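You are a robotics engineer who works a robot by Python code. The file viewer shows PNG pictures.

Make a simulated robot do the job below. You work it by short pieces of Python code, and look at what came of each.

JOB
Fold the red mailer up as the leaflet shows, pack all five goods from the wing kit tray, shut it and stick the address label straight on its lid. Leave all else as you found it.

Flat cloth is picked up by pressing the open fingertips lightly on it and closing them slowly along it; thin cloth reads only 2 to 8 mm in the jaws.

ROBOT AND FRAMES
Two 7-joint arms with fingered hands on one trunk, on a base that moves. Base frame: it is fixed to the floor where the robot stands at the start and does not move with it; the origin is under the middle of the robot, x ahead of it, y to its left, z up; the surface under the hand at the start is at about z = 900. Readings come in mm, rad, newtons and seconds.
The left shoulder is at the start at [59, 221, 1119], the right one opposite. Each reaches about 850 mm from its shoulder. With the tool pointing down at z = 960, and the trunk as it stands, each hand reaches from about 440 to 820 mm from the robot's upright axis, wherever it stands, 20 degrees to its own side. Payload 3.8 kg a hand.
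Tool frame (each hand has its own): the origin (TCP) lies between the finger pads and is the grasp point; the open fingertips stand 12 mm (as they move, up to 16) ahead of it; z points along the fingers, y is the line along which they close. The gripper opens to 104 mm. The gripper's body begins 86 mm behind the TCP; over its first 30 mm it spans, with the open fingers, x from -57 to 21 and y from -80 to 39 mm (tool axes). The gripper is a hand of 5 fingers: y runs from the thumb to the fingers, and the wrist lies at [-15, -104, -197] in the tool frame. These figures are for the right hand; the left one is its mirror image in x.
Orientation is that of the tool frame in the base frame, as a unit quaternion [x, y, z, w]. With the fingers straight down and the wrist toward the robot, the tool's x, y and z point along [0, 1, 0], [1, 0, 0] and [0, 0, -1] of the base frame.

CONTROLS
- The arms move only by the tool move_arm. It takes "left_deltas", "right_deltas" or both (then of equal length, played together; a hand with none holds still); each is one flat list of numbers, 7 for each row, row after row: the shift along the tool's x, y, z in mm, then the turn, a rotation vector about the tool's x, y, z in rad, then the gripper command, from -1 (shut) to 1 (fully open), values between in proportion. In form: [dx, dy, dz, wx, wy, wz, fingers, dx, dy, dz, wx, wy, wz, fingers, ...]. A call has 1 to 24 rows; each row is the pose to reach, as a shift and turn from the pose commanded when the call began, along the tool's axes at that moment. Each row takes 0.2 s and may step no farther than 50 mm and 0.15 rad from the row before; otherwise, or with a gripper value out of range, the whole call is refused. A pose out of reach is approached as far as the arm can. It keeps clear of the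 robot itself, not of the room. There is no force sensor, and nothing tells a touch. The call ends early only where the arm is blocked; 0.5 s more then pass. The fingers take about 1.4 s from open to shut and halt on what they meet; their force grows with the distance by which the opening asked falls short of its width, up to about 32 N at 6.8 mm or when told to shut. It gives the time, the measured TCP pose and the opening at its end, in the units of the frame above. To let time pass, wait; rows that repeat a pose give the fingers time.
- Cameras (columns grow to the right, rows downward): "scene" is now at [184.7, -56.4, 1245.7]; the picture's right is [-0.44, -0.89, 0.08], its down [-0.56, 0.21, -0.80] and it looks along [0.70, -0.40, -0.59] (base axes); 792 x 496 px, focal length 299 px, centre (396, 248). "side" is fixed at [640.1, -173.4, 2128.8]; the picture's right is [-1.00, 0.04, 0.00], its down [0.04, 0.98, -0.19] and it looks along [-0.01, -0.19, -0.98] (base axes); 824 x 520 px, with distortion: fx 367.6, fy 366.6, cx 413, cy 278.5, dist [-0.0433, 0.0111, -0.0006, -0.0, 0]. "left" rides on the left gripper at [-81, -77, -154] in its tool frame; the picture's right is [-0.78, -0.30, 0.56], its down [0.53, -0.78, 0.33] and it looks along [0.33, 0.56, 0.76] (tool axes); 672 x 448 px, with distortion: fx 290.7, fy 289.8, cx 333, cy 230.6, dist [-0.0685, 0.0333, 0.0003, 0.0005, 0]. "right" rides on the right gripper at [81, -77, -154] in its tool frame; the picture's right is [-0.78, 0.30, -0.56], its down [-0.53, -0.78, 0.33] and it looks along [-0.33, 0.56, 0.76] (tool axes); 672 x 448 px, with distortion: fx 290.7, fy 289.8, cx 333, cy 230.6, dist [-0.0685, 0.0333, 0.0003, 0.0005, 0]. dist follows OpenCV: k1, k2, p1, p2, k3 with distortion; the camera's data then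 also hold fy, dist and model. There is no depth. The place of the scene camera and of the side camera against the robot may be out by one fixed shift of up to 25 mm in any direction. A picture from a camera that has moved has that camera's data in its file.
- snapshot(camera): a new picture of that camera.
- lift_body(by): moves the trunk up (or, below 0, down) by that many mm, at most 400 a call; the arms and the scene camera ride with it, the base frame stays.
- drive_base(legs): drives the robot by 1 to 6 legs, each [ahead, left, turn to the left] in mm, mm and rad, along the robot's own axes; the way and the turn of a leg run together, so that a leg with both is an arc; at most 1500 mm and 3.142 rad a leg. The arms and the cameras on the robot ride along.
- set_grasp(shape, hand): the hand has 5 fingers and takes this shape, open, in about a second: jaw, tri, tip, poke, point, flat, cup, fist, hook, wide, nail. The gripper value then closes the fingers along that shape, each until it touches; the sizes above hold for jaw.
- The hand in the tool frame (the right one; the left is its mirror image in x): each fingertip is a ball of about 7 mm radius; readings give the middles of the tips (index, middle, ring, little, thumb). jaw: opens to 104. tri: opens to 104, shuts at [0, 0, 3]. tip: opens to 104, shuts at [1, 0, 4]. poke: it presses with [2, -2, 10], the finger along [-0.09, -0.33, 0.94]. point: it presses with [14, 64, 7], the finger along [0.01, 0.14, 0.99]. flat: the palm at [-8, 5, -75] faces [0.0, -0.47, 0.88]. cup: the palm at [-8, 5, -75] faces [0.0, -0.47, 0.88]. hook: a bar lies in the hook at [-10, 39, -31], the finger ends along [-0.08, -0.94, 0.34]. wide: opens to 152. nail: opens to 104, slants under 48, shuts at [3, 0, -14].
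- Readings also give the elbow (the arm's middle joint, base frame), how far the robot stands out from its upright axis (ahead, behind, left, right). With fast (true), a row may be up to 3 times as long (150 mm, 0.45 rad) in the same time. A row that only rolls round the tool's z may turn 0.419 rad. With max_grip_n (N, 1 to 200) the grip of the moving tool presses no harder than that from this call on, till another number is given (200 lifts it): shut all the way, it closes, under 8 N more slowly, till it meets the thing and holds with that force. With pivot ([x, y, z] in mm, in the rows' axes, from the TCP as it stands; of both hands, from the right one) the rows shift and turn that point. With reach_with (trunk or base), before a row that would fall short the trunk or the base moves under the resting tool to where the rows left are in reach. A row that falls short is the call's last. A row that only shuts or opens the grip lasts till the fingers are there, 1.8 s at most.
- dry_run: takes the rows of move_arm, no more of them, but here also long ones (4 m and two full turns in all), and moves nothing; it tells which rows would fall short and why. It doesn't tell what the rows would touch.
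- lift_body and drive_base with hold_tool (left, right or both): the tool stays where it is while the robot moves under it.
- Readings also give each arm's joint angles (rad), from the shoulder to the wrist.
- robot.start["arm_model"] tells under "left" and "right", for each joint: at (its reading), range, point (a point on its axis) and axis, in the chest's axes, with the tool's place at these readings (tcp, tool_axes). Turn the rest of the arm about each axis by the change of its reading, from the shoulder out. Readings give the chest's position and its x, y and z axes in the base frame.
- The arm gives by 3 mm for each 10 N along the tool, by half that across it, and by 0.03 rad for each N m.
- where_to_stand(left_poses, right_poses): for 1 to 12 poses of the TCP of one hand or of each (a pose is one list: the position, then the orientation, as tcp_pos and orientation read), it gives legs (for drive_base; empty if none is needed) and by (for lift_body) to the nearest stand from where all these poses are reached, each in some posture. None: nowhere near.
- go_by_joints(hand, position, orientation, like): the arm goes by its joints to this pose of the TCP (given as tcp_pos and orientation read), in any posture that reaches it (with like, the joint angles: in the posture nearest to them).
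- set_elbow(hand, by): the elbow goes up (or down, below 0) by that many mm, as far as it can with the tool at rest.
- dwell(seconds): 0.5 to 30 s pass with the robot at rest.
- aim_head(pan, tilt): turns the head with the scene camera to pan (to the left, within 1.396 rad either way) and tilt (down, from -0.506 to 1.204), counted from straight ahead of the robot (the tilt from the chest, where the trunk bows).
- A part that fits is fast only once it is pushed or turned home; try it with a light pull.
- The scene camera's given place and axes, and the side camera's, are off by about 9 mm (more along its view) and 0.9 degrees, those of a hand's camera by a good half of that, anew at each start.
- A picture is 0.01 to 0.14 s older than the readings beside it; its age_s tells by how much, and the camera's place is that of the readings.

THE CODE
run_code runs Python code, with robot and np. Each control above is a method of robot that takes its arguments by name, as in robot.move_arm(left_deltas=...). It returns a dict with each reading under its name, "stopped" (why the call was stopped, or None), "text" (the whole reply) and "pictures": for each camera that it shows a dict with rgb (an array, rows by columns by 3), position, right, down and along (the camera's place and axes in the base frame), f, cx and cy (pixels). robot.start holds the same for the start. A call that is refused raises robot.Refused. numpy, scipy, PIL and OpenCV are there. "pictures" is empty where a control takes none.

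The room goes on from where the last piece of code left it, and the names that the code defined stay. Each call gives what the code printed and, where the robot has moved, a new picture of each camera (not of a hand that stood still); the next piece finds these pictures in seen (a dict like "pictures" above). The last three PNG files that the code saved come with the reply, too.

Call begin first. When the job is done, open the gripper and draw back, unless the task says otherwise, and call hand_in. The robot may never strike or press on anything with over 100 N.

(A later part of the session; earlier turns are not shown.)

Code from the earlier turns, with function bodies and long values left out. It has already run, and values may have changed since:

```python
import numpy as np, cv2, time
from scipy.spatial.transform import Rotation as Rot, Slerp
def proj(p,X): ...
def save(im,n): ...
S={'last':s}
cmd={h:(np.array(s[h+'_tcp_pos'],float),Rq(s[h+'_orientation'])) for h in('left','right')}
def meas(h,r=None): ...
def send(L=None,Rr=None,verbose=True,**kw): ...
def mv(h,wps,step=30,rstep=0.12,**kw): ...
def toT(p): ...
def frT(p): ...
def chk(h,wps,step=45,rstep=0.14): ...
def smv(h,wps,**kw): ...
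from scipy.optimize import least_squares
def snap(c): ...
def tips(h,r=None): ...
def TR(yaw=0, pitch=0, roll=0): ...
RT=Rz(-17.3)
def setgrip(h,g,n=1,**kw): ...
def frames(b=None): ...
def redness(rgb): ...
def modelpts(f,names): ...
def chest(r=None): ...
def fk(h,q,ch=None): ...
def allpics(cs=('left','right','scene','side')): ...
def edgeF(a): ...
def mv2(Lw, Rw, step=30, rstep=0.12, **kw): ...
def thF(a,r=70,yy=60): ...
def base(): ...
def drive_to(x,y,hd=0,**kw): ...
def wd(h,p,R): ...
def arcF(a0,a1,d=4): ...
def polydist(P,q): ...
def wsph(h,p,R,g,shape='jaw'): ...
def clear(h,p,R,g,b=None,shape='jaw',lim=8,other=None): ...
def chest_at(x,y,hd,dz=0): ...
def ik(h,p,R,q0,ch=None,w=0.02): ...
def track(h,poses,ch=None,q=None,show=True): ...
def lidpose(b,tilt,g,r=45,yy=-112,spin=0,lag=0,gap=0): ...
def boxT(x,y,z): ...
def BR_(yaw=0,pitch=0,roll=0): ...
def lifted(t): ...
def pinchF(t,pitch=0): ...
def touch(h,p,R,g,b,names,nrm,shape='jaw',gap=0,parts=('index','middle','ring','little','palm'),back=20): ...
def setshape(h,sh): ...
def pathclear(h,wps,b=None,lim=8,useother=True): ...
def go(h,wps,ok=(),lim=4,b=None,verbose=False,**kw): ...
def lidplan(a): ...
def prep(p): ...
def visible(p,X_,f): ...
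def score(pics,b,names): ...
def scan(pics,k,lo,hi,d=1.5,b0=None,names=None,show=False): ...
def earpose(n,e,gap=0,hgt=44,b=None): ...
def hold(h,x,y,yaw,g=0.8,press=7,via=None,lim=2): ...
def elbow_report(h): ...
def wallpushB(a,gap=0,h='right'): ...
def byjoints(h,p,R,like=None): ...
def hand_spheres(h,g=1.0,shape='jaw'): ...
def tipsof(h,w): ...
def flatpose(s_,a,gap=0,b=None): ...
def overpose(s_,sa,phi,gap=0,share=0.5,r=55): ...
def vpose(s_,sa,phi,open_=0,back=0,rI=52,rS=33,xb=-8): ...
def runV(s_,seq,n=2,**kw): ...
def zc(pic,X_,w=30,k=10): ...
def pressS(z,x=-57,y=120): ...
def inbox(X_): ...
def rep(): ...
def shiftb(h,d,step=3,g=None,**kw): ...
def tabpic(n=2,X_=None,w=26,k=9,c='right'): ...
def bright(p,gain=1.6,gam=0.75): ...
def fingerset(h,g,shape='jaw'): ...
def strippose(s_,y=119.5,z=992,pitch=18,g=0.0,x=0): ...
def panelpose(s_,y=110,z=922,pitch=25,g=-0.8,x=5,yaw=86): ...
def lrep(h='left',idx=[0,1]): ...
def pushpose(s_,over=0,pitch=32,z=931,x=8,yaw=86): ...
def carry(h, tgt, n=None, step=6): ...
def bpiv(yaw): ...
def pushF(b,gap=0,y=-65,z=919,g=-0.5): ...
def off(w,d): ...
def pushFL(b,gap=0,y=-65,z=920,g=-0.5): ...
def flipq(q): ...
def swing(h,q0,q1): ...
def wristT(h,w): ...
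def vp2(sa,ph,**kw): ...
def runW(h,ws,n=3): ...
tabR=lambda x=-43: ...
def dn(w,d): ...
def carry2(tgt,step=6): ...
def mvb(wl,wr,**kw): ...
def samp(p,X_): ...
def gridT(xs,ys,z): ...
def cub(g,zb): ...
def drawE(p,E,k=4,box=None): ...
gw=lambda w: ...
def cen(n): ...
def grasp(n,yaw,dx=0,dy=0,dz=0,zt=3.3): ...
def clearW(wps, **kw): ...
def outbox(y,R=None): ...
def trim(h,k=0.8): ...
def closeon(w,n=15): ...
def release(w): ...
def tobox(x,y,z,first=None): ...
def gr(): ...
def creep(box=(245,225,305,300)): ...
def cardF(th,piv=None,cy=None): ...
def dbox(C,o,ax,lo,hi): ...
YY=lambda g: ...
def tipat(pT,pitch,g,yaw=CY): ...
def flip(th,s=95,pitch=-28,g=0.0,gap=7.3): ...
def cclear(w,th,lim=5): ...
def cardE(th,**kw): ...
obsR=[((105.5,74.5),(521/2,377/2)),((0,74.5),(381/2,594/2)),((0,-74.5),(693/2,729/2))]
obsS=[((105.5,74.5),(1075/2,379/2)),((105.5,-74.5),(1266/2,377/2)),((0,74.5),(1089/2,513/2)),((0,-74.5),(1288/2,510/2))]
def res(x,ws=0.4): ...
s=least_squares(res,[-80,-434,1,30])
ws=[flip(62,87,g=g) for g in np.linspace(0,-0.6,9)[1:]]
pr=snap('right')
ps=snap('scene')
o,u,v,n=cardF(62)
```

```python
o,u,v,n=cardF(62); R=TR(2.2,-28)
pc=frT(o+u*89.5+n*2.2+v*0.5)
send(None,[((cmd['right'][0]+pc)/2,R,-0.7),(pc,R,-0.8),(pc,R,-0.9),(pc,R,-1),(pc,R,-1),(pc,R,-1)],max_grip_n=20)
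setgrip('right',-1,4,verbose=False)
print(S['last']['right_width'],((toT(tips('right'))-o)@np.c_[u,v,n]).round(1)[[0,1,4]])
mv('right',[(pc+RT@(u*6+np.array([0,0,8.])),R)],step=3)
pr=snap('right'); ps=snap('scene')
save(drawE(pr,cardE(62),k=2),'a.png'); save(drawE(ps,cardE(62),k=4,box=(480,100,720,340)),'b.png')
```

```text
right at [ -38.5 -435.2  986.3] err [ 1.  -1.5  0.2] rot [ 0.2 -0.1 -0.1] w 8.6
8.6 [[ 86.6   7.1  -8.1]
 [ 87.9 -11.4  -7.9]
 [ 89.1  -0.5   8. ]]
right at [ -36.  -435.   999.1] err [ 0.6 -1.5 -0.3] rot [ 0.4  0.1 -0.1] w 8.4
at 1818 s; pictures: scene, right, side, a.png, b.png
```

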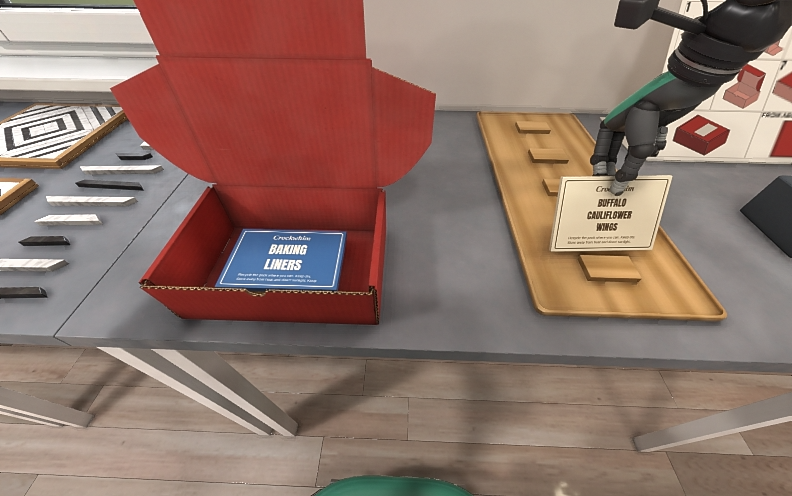

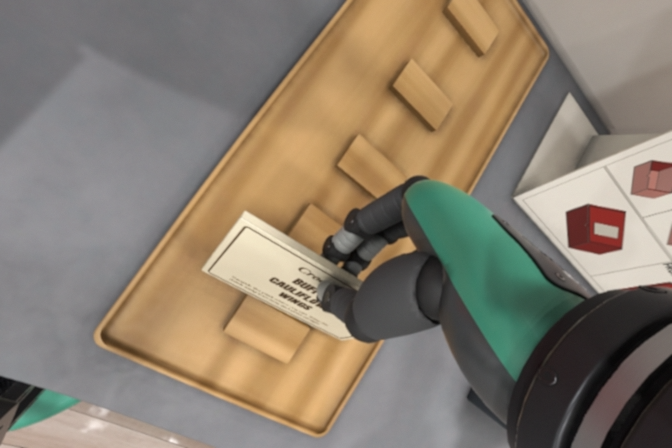

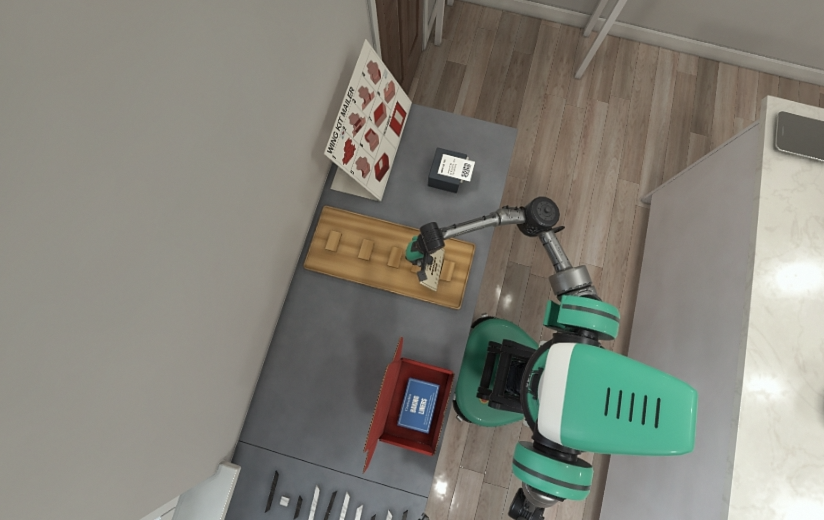

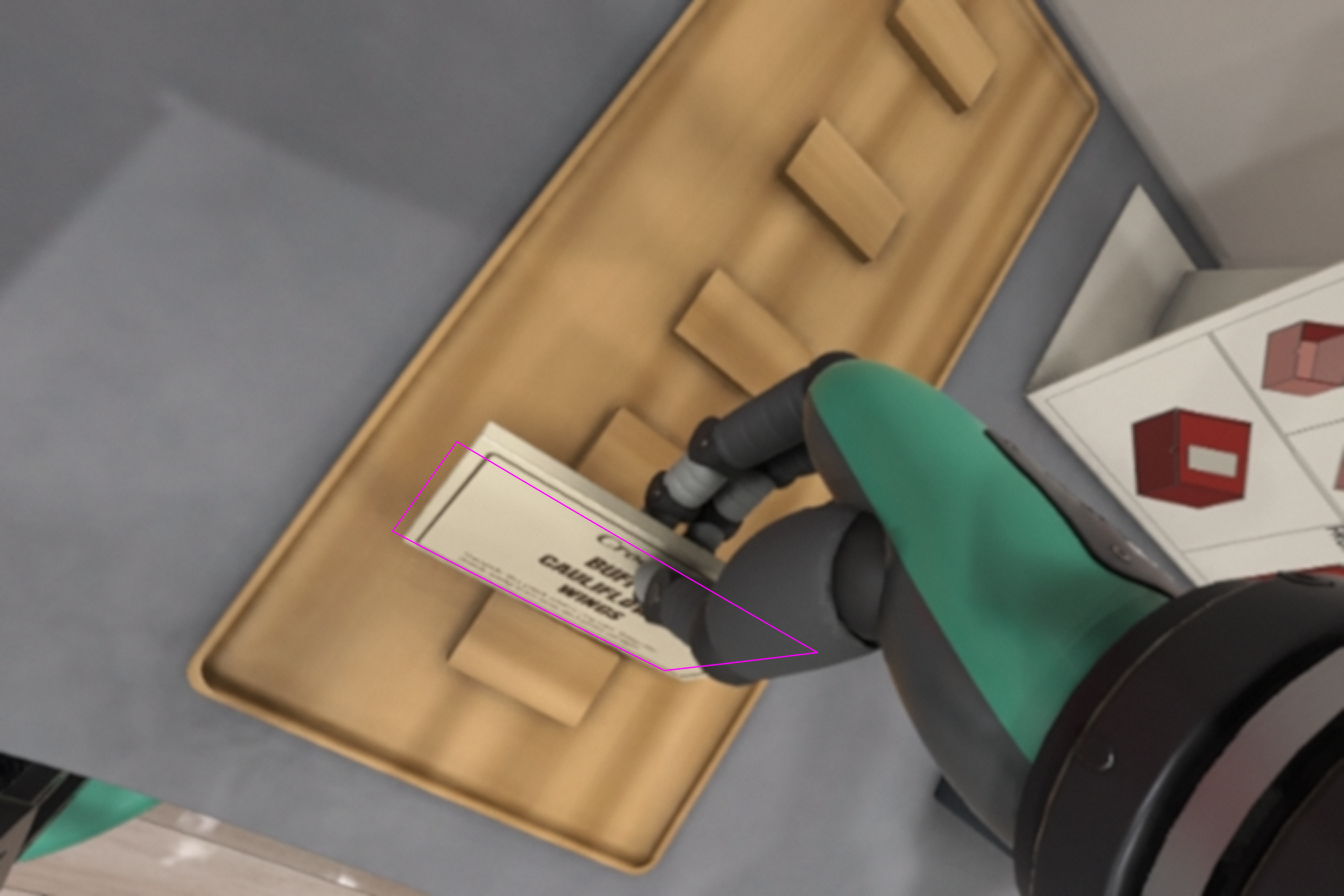

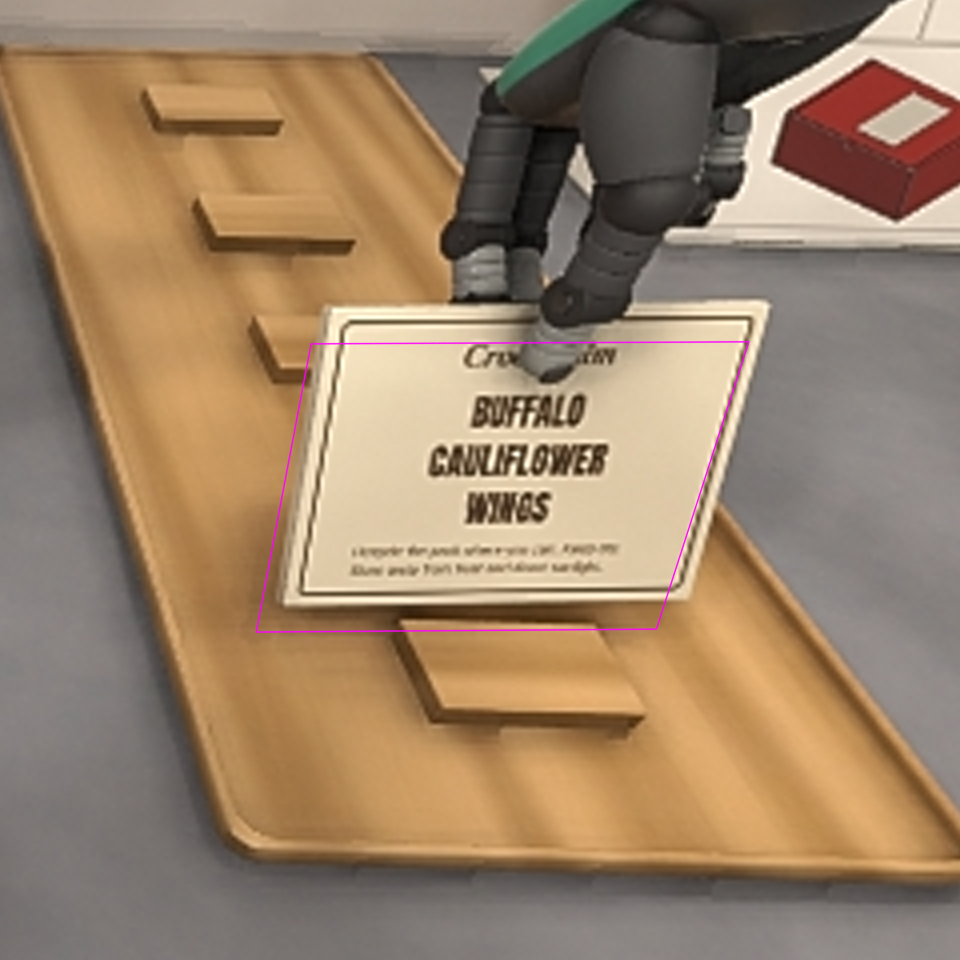

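```python
def cardfit(obs,x0=None):
    # card frame in tool frame: origin = top edge middle on printed face; a along tool z (down the card), b along tool x
    p,R=meas('right')
    def pts(x,ab):
        Rc=Rot.from_rotvec(x[3:]).as_matrix(); return p+R@(x[:3]+Rc@np.array([ab[1],0,ab[0]]))
    def res(x):
        r=[]
        for pic,ob,w in obs:
            for ab,uv in ob: r+=list(w*(proj(pic,pts(x,ab))[0]-np.array(uv)+0.25))
        return r+[0.1*(x[1]+2.4)]
    s=least_squares(res,x0 if x0 is not None else [0,-2.4,-16,0,0,0]); print(s.x[:3].round(1),np.degrees(s.x[3:]).round(1),np.round(s.fun,1)); return s.x
sc=lambda u,v:(480+u/4,100+v/4)
CX=cardfit([(pr,[((0,74.5),(487/2,431/2)),((105.5,74.5),(402/2,541/2)),((105.5,-74.5),(683/2,682/2))],1),(ps,[((0,74.5),sc(330,307)),((0,-74.5),sc(770,302)),((105.5,74.5),sc(283,606)),((105.5,-74.5),sc(690,600))],0.5)])
def cardW(p=None,R=None,x=None):
    x=CX if x is None else x
    if p is None: p,R=meas('right')
    Rc=Rot.from_rotvec(x[3:]).as_matrix(); return np.array([p+R@(x[:3]+Rc@np.array([b,0,a])) for a,b in((0,74.5),(0,-74.5),(105.5,-74.5),(105.5,74.5))])
def cardEE(**kw):
    c=toT(cardW(**kw)); return [(c[i],c[(i+1)%4]) for i in range(4)]
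print(toT(cardW()).round(1))
smv('right',[(cmd['right'][0]+[0,0,15],cmd['right'][1]),(frT((-60,-435,1030)),TR(2,0))],step=6,rstep=0.04)
pr=snap('right'); ps=snap('scene')
save(drawE(pr,cardEE(),k=2),'a.png'); save(drawE(ps,cardEE(),k=4,box=(480,60,760,340)),'b.png')
```

```text
[ -3.9   2.3 -15.1] [ 3.6 -0.7 -0.5] [-0.   0.  -0.  -0.1  0.1  0.  -0.  -0.2 -0.1  0.1 -0.  -0.1  0.1  0.2  0.5]
[[ -30.5 -364.3 1011.4]
 [ -23.  -513.1 1011.3]
 [ -78.5 -515.8  921.6]
 [ -85.9 -367.   921.7]]
right at [ -60.1 -435.4 1028.6] err [-0.1 -0.4 -1.4] rot [-0.1 -0.1  0.1] w 8.0
at 1822 s; pictures: scene, right, side, a.png, b.png
```

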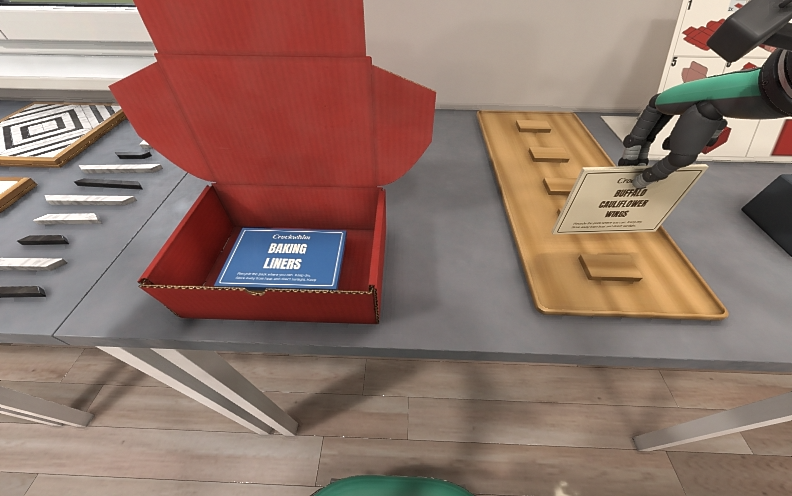

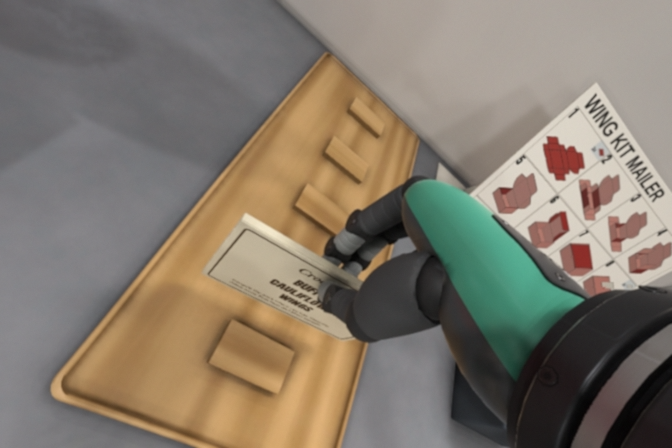

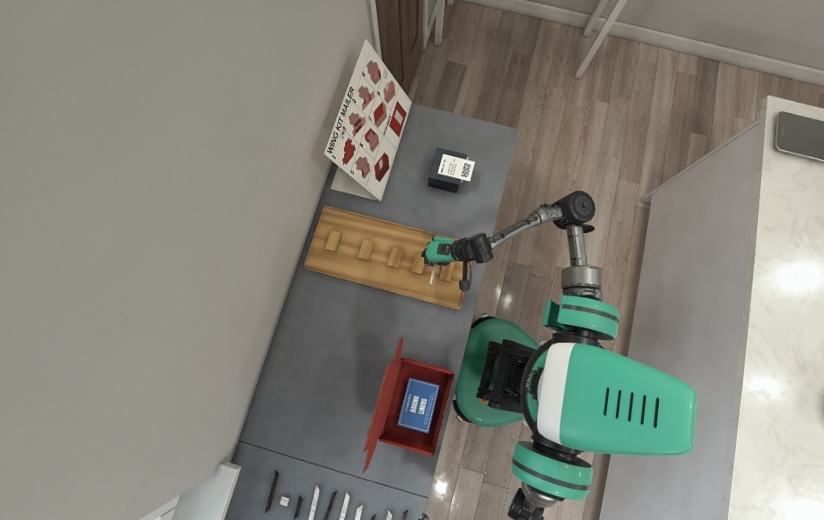

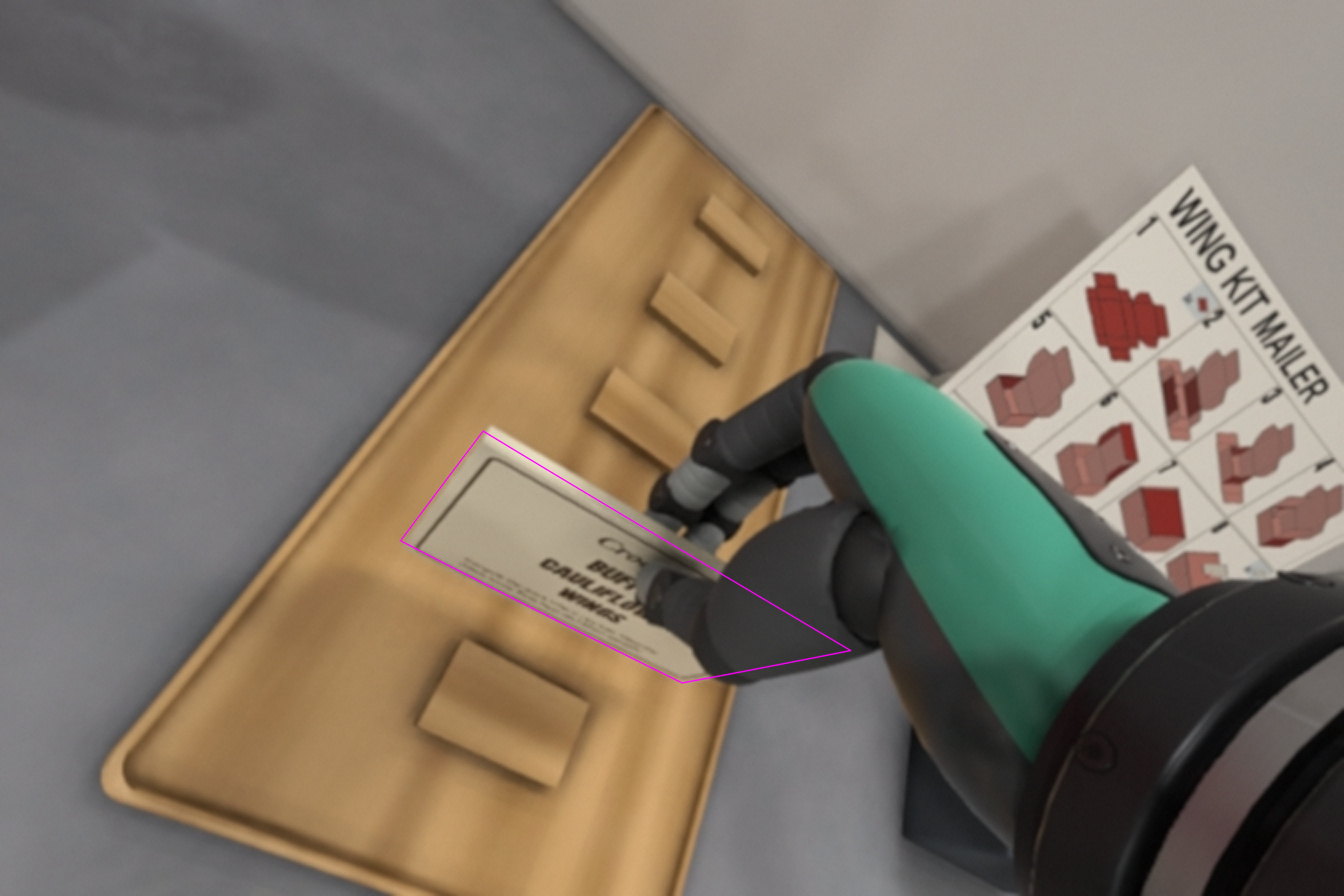

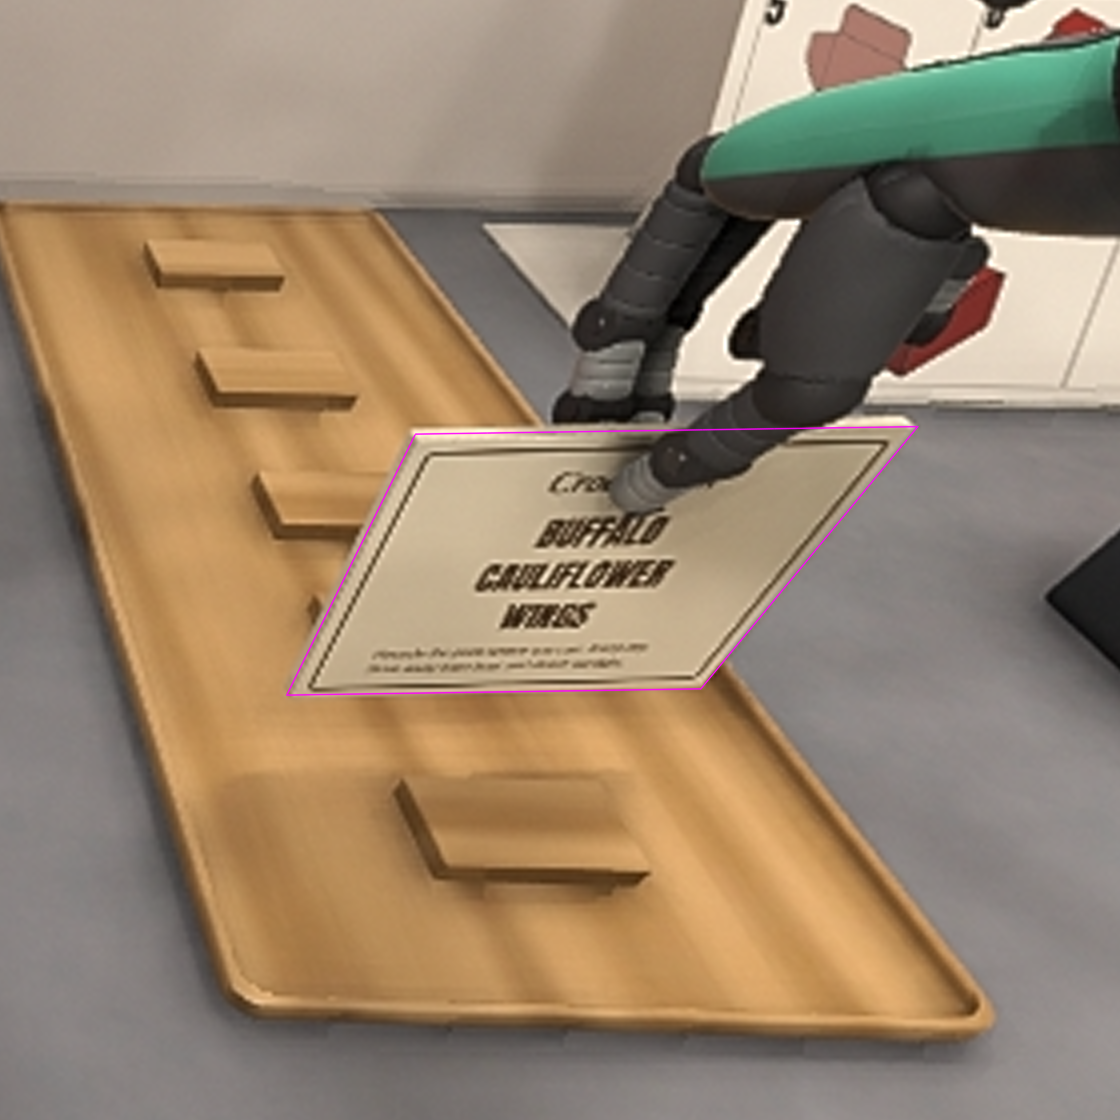

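```python
print({k:v for k,v in fingerset('right',0.3,'tri').items() if 'thumb' in k})
Wb=frames()['0']
def bvec(d): return Wb[:3,:3]@np.array(d,float)
XB,ZP=43.0,937.5
def cF(phi):  # card lying back toward the robot; o = bottom edge of its lower (printed) face; u up the card; n = upward normal
    c,s_=np.cos(np.radians(phi)),np.sin(np.radians(phi)); return boxT(XB,0,ZP),bvec([-c,0,s_]),bvec([0,1,0]),bvec([s_,0,c])
def holdpose(pitch,dz=0):
    R=BR_(0.5,pitch); c=cardW(np.zeros(3),R); m=(c[2]+c[3])/2
    return (boxT(XB,0,ZP+dz)-m,R,-1)
def cardcl(w,phi):
    C,r,nm=wsph('right',*w,'tri'); o,u,v,n=cF(phi); d=dbox(C,o,[u,v,n],[0,-75,0],[105.5,75,4.8])-r; out={}
    for part in('thumb','index','middle','ring','little','palm'):
        m=np.array([k.startswith(part) for k in nm]); i=np.argmin(np.where(m,d,1e9))
        if d[i]<8: out[part]=(str(nm[i]),round(float(d[i]),1))
    dp=dbox(C,boxT(0,0,0),[bvec([1,0,0]),bvec([0,1,0]),bvec([0,0,1])],[-54,-76,900],[46,76,937.5])-r; 
    if dp.min()<8: out['pile']=round(float(dp.min()),1)
    return out
def thumbpose(phi,s_,pitch,g,gap=7.3):
    o,u,v,n=cF(phi); R=BR_(0.5,pitch); return (o+u*s_-n*gap+v*3-R@np.array([0,-YY(g),3]),R,g)
for P_ in (30,40,45,50,55):
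    w=holdpose(P_); print(P_,inbox(w[0]),clear('right',*w,shape='tri',lim=15),round(wd('right',w[0],w[1])))
for a in ((48,88,45,-0.3),(40,90,35,0.0),(30,92,25,0.2),(22,95,12,0.3),(16,98,5,0.4),(12,100,0,0.5),(10,103,0,0.5),(9,108,0,0.5)):
    w=thumbpose(*a); print(a,inbox(w[0]),inbox(w[0]+w[1]@np.array([0,-YY(a[3]),3])),cardcl(w,a[0]),clear('right',*w,shape='tri',lim=12))
```

```text
{'thumb0': ([2.0, -33.0, -75.0], 16.0), 'thumb1': ([1.0, -50.0, -52.0], 10.5), 'thumb2': ([0.0, -50.0, -14.0], 8.5), 'thumb3': ([0.0, -42.0, 3.0], 8.0)}
30 [   1.7    4.8 1017.8] {} 409
40 [ -11.6    4.7 1009.4] {} 398
45 [ -17.7    4.7 1004.4] {} 396
50 [-23.3   4.6 998.8] {'F': ('thumb1', 10.3)} 397
55 [-28.4   4.6 992.8] {'F': ('thumb2', -0.3)} 401
(48, 88, 45, -0.3) [  -5.4    3.1 1018.2] [-21.3   3.  998. ] {'thumb': ('thumb3', 0.3)} {}
(40, 90, 35, 0.0) [  -5.1    3.2 1011.3] [-30.6   3.  989.8] {'thumb': ('thumb3', 0.3)} {}
(30, 92, 25, 0.2) [ -6.8   3.3 996.1] [-40.3   3.  977.2] {'thumb': ('thumb3', -1.4)} {}
(22, 95, 12, 0.3) [ -8.3   3.3 977.8] [-47.8   3.  966.3] {'thumb': ('thumb3', -5.2)} {}
(16, 98, 5, 0.4) [-10.1   3.4 964.3] [-53.2   3.  957.5] {'thumb': ('thumb3', -7.5)} {}
(12, 100, 0, 0.5) [-10.2   3.4 954.2] [-56.3   3.  951.2] {'thumb': ('thumb3', -8.2), 'index': ('index2', -0.9), 'middle': ('middle2', -0.9), 'pile': 5.7} {}
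(10, 103, 0, 0.5) [-13.6   3.4 951.2] [-59.7   3.  948.2] {'thumb': ('thumb3', -5.5), 'index': ('index2', -4.1), 'middle': ('middle2', -4.0), 'pile': 2.7} {'F': ('thumb2', 8.9)}
(9, 108, 0, 0.5) [-18.7   3.4 950.2] [-64.8   3.  947.2] {'thumb': ('thumb3', -0.6), 'index': ('index2', -5.7), 'middle': ('middle2', -5.6), 'pile': 1.7} {'F': ('thumb2', 3.7)}
at 1822 s; pictures: none, as the robot has not moved
```

```python
save(drawE(ps,[(toT(boxT(*a)),toT(boxT(*b))) for a,b in (((46,75,937.5),(46,-75,937.5)),((46,75,937.5),(-54,75,937.5)),((46,-75,937.5),(-54,-75,937.5)),((-54,75,937.5),(-54,-75,937.5)))],k=5,box=(130,170,400,330)),'a.png')
R0=BR_(0.5,0)
wps=[(frT((-90,-420,1085)),TR(2,0)),(frT((-150,-300,1095)),TR(2,5)),(boxT(-38,-120,1095),BR_(0.5,10)),(boxT(-30,0,1095),BR_(0.5,15)),(boxT(-12,4.8,1060),BR_(0.5,25))]
print(pathclear('right',wps,lim=15),chk('right',wps+[holdpose(30),holdpose(45)]))
for w in wps: print(inbox(cardW(w[0],w[1])).tolist(),round(wd('right',*w[:2])))
```

```text
{} (True, 'every row is in reach\nright fingertips at the last pose, as now bent (base frame): [[631.0, 6.0, 1009.0], [627.0, -11.0, 1010.0], [567.0, -8.0, 1048.0], [559.0, -18.0, 1050.0], [618.0, 1.0, 1000.0]]')
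[[25.8, -351.1, 1099.3], [32.1, -499.9, 1101.0], [25.5, -501.4, 995.7], [19.2, -352.6, 994.0]] 333
[[-35.3, -231.0, 1109.4], [-29.1, -379.9, 1111.2], [-26.6, -381.1, 1005.7], [-32.7, -232.2, 1003.9]] 268
[[-39.5, -49.4, 1109.3], [-37.2, -198.4, 1111.3], [-25.5, -199.6, 1006.4], [-27.7, -50.6, 1004.5]] 340
[[-32.7, 70.5, 1109.2], [-30.6, -78.4, 1111.2], [-9.8, -79.5, 1007.8], [-11.9, 69.5, 1005.8]] 427
[[-17.2, 75.3, 1073.6], [-15.4, -73.6, 1075.7], [23.0, -74.6, 977.5], [21.3, 74.4, 975.4]] 413
at 1822 s; pictures: scene, side, a.png
```

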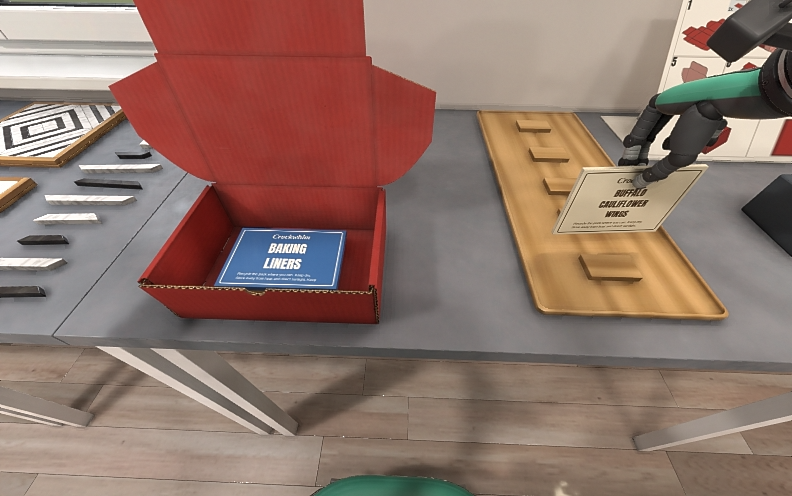

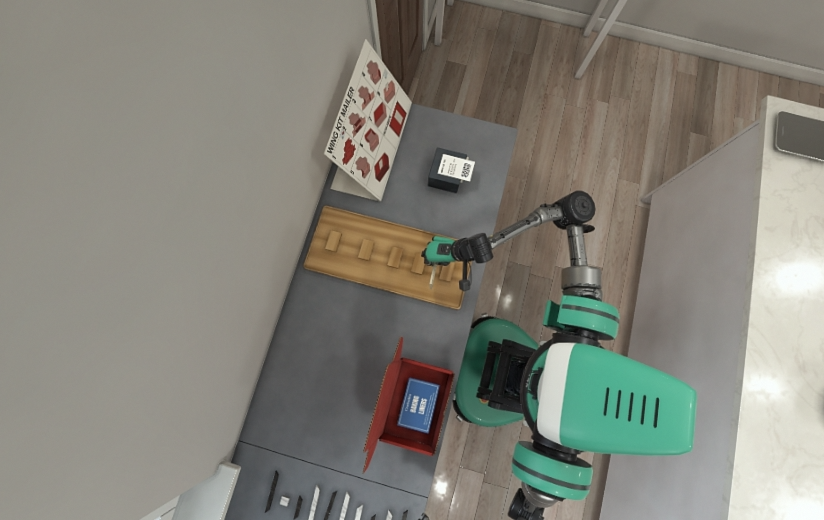

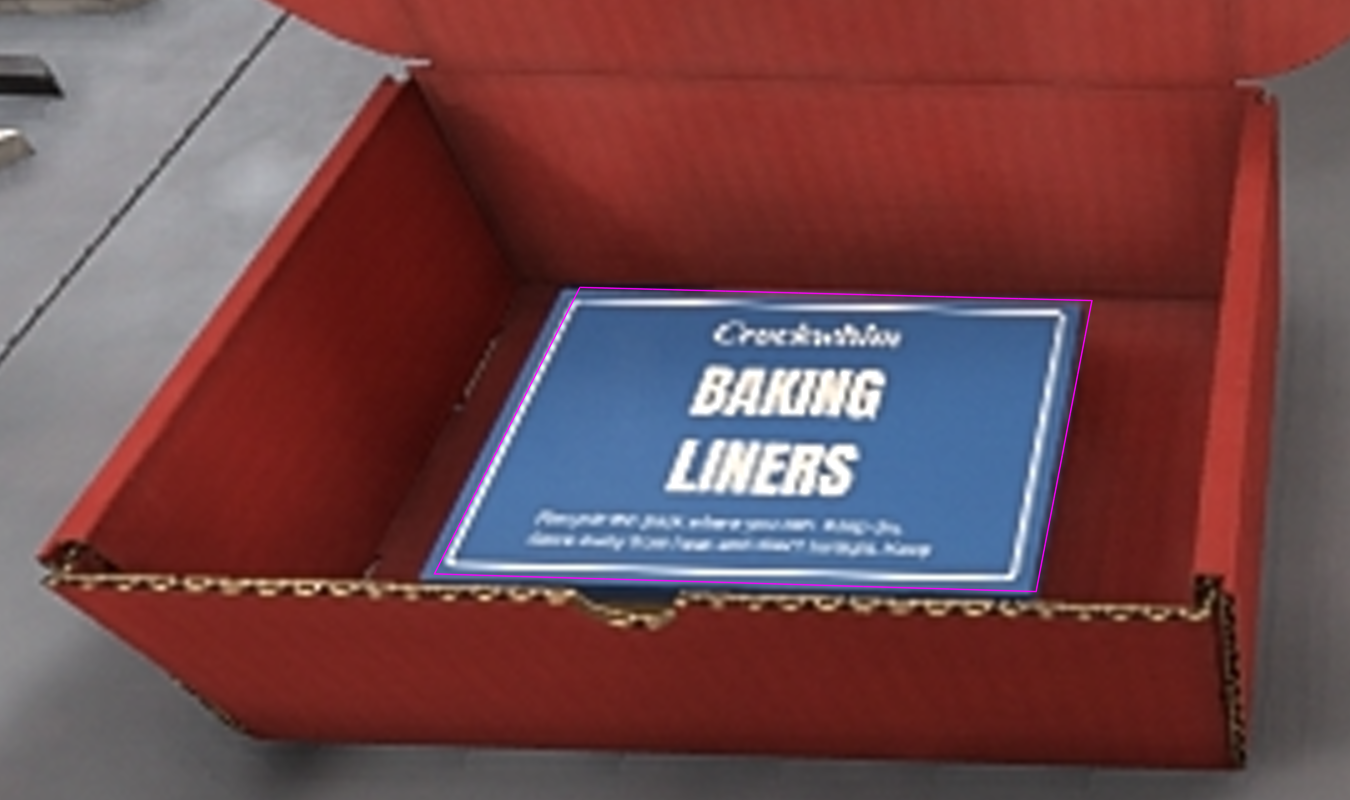

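```python
XB=38.0
wps=[(frT((-85,-420,1085)),TR(2,0)),(frT((-115,-310,1095)),TR(2,0)),(frT((-145,-210,1095)),TR(1,4)),(boxT(-38,-120,1095),BR_(0.5,10)),(boxT(-30,0,1095),BR_(0.5,15)),(boxT(-14,7,1060),BR_(0.5,25))]
print(pathclear('right',wps,lim=15),[round(wd('right',*w[:2])) for w in wps])
go('right',wps,step=14,rstep=0.05,verbose=True)
pr=snap('right'); ps=snap('scene')
PILE=lambda:[(toT(boxT(*a)),toT(boxT(*b))) for a,b in (((45,79,937.5),(45,-72,937.5)),((45,79,937.5),(-55,79,937.5)),((45,-72,937.5),(-55,-72,937.5)),((-55,79,937.5),(-55,-72,937.5)))]
save(drawE(pr,cardEE()+PILE(),k=2),'a.png')
```

```text
{} [338, 314, 309, 340, 427, 414]
right at [-129.8    7.2 1060.9] err [ 1.2 -1.4  0.9] rot [ 0.3  0.  -0. ] w 7.8
at 1831 s; pictures: scene, right, side, a.png
```

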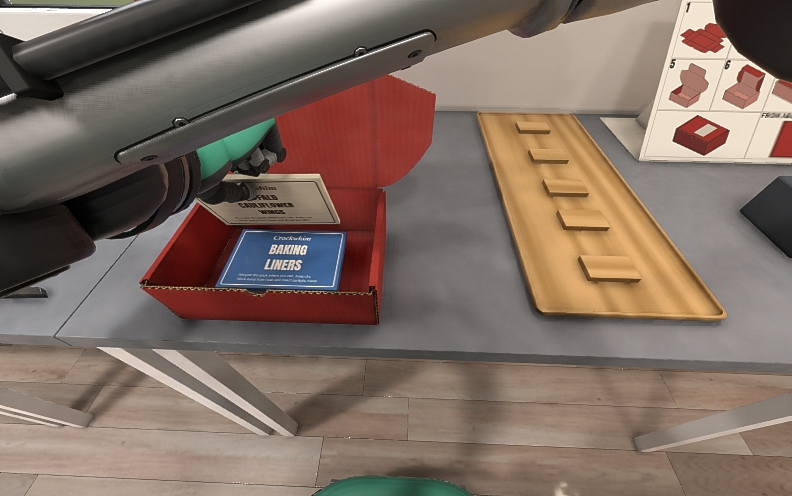

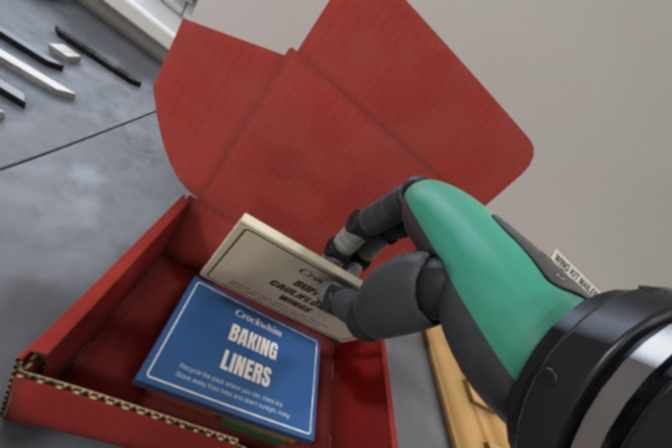

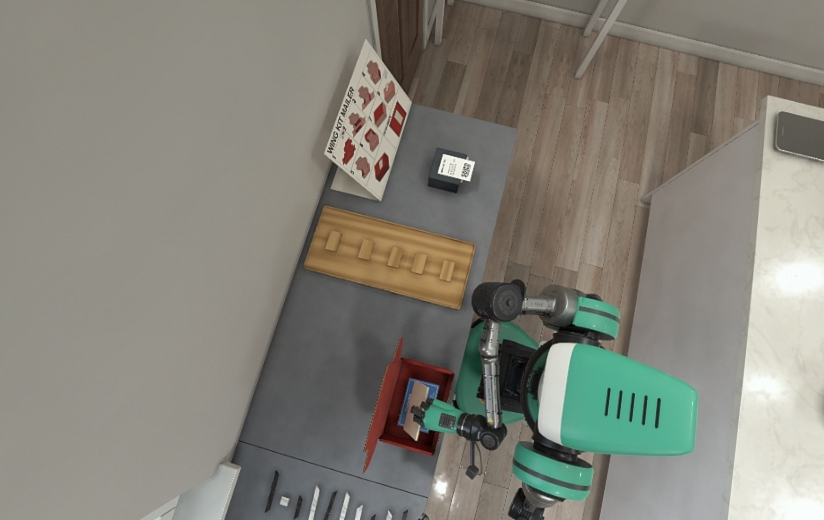

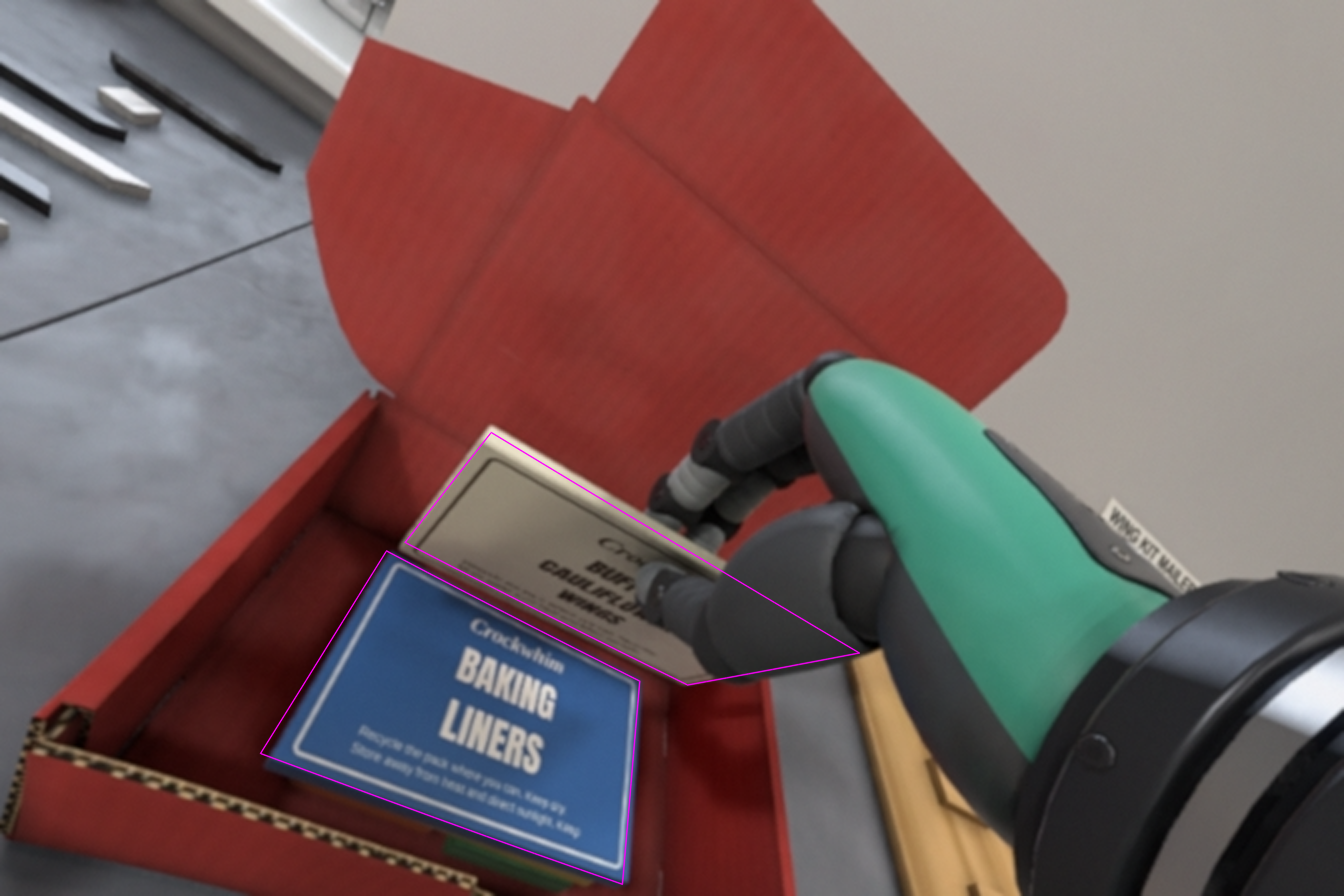

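```python
XB=40.0
def cF(phi):
    c,s_=np.cos(np.radians(phi)),np.sin(np.radians(phi)); return boxT(XB,3,ZP),bvec([-c,0,s_]),bvec([0,1,0]),bvec([s_,0,c])
def holdpose(pitch,dz=0):
    R=BR_(0,pitch); c=cardW(np.zeros(3),R); m=(c[2]+c[3])/2
    return (boxT(XB,3,ZP+dz)-m,R,-1)
CX[3]+=np.radians(1.5)
go('right',[holdpose(35,18),holdpose(45,7)],step=6,rstep=0.03,verbose=True)
print(trim('right'),inbox(cardW()))
pr=snap('right'); ps=snap('scene')
save(drawE(pr,cardEE()+PILE(),k=4,box=(100,160,420,448)),'a.png'); save(drawE(ps,cardEE()+PILE(),k=5,box=(130,170,400,330)),'b.png')
```

```text
right at [-135.    10.9 1013.2] err [0.5 1.1 0.1] rot [0.3 0.1 0.1] w 7.8
[0.5 1.1 0.1] [[ -27.4   78.4 1025.5]
 [ -27.1  -70.6 1026.7]
 [  40.3  -71.2  945.6]
 [  40.    77.8  944.3]]
at 1835 s; pictures: scene, right, side, a.png, b.png
```

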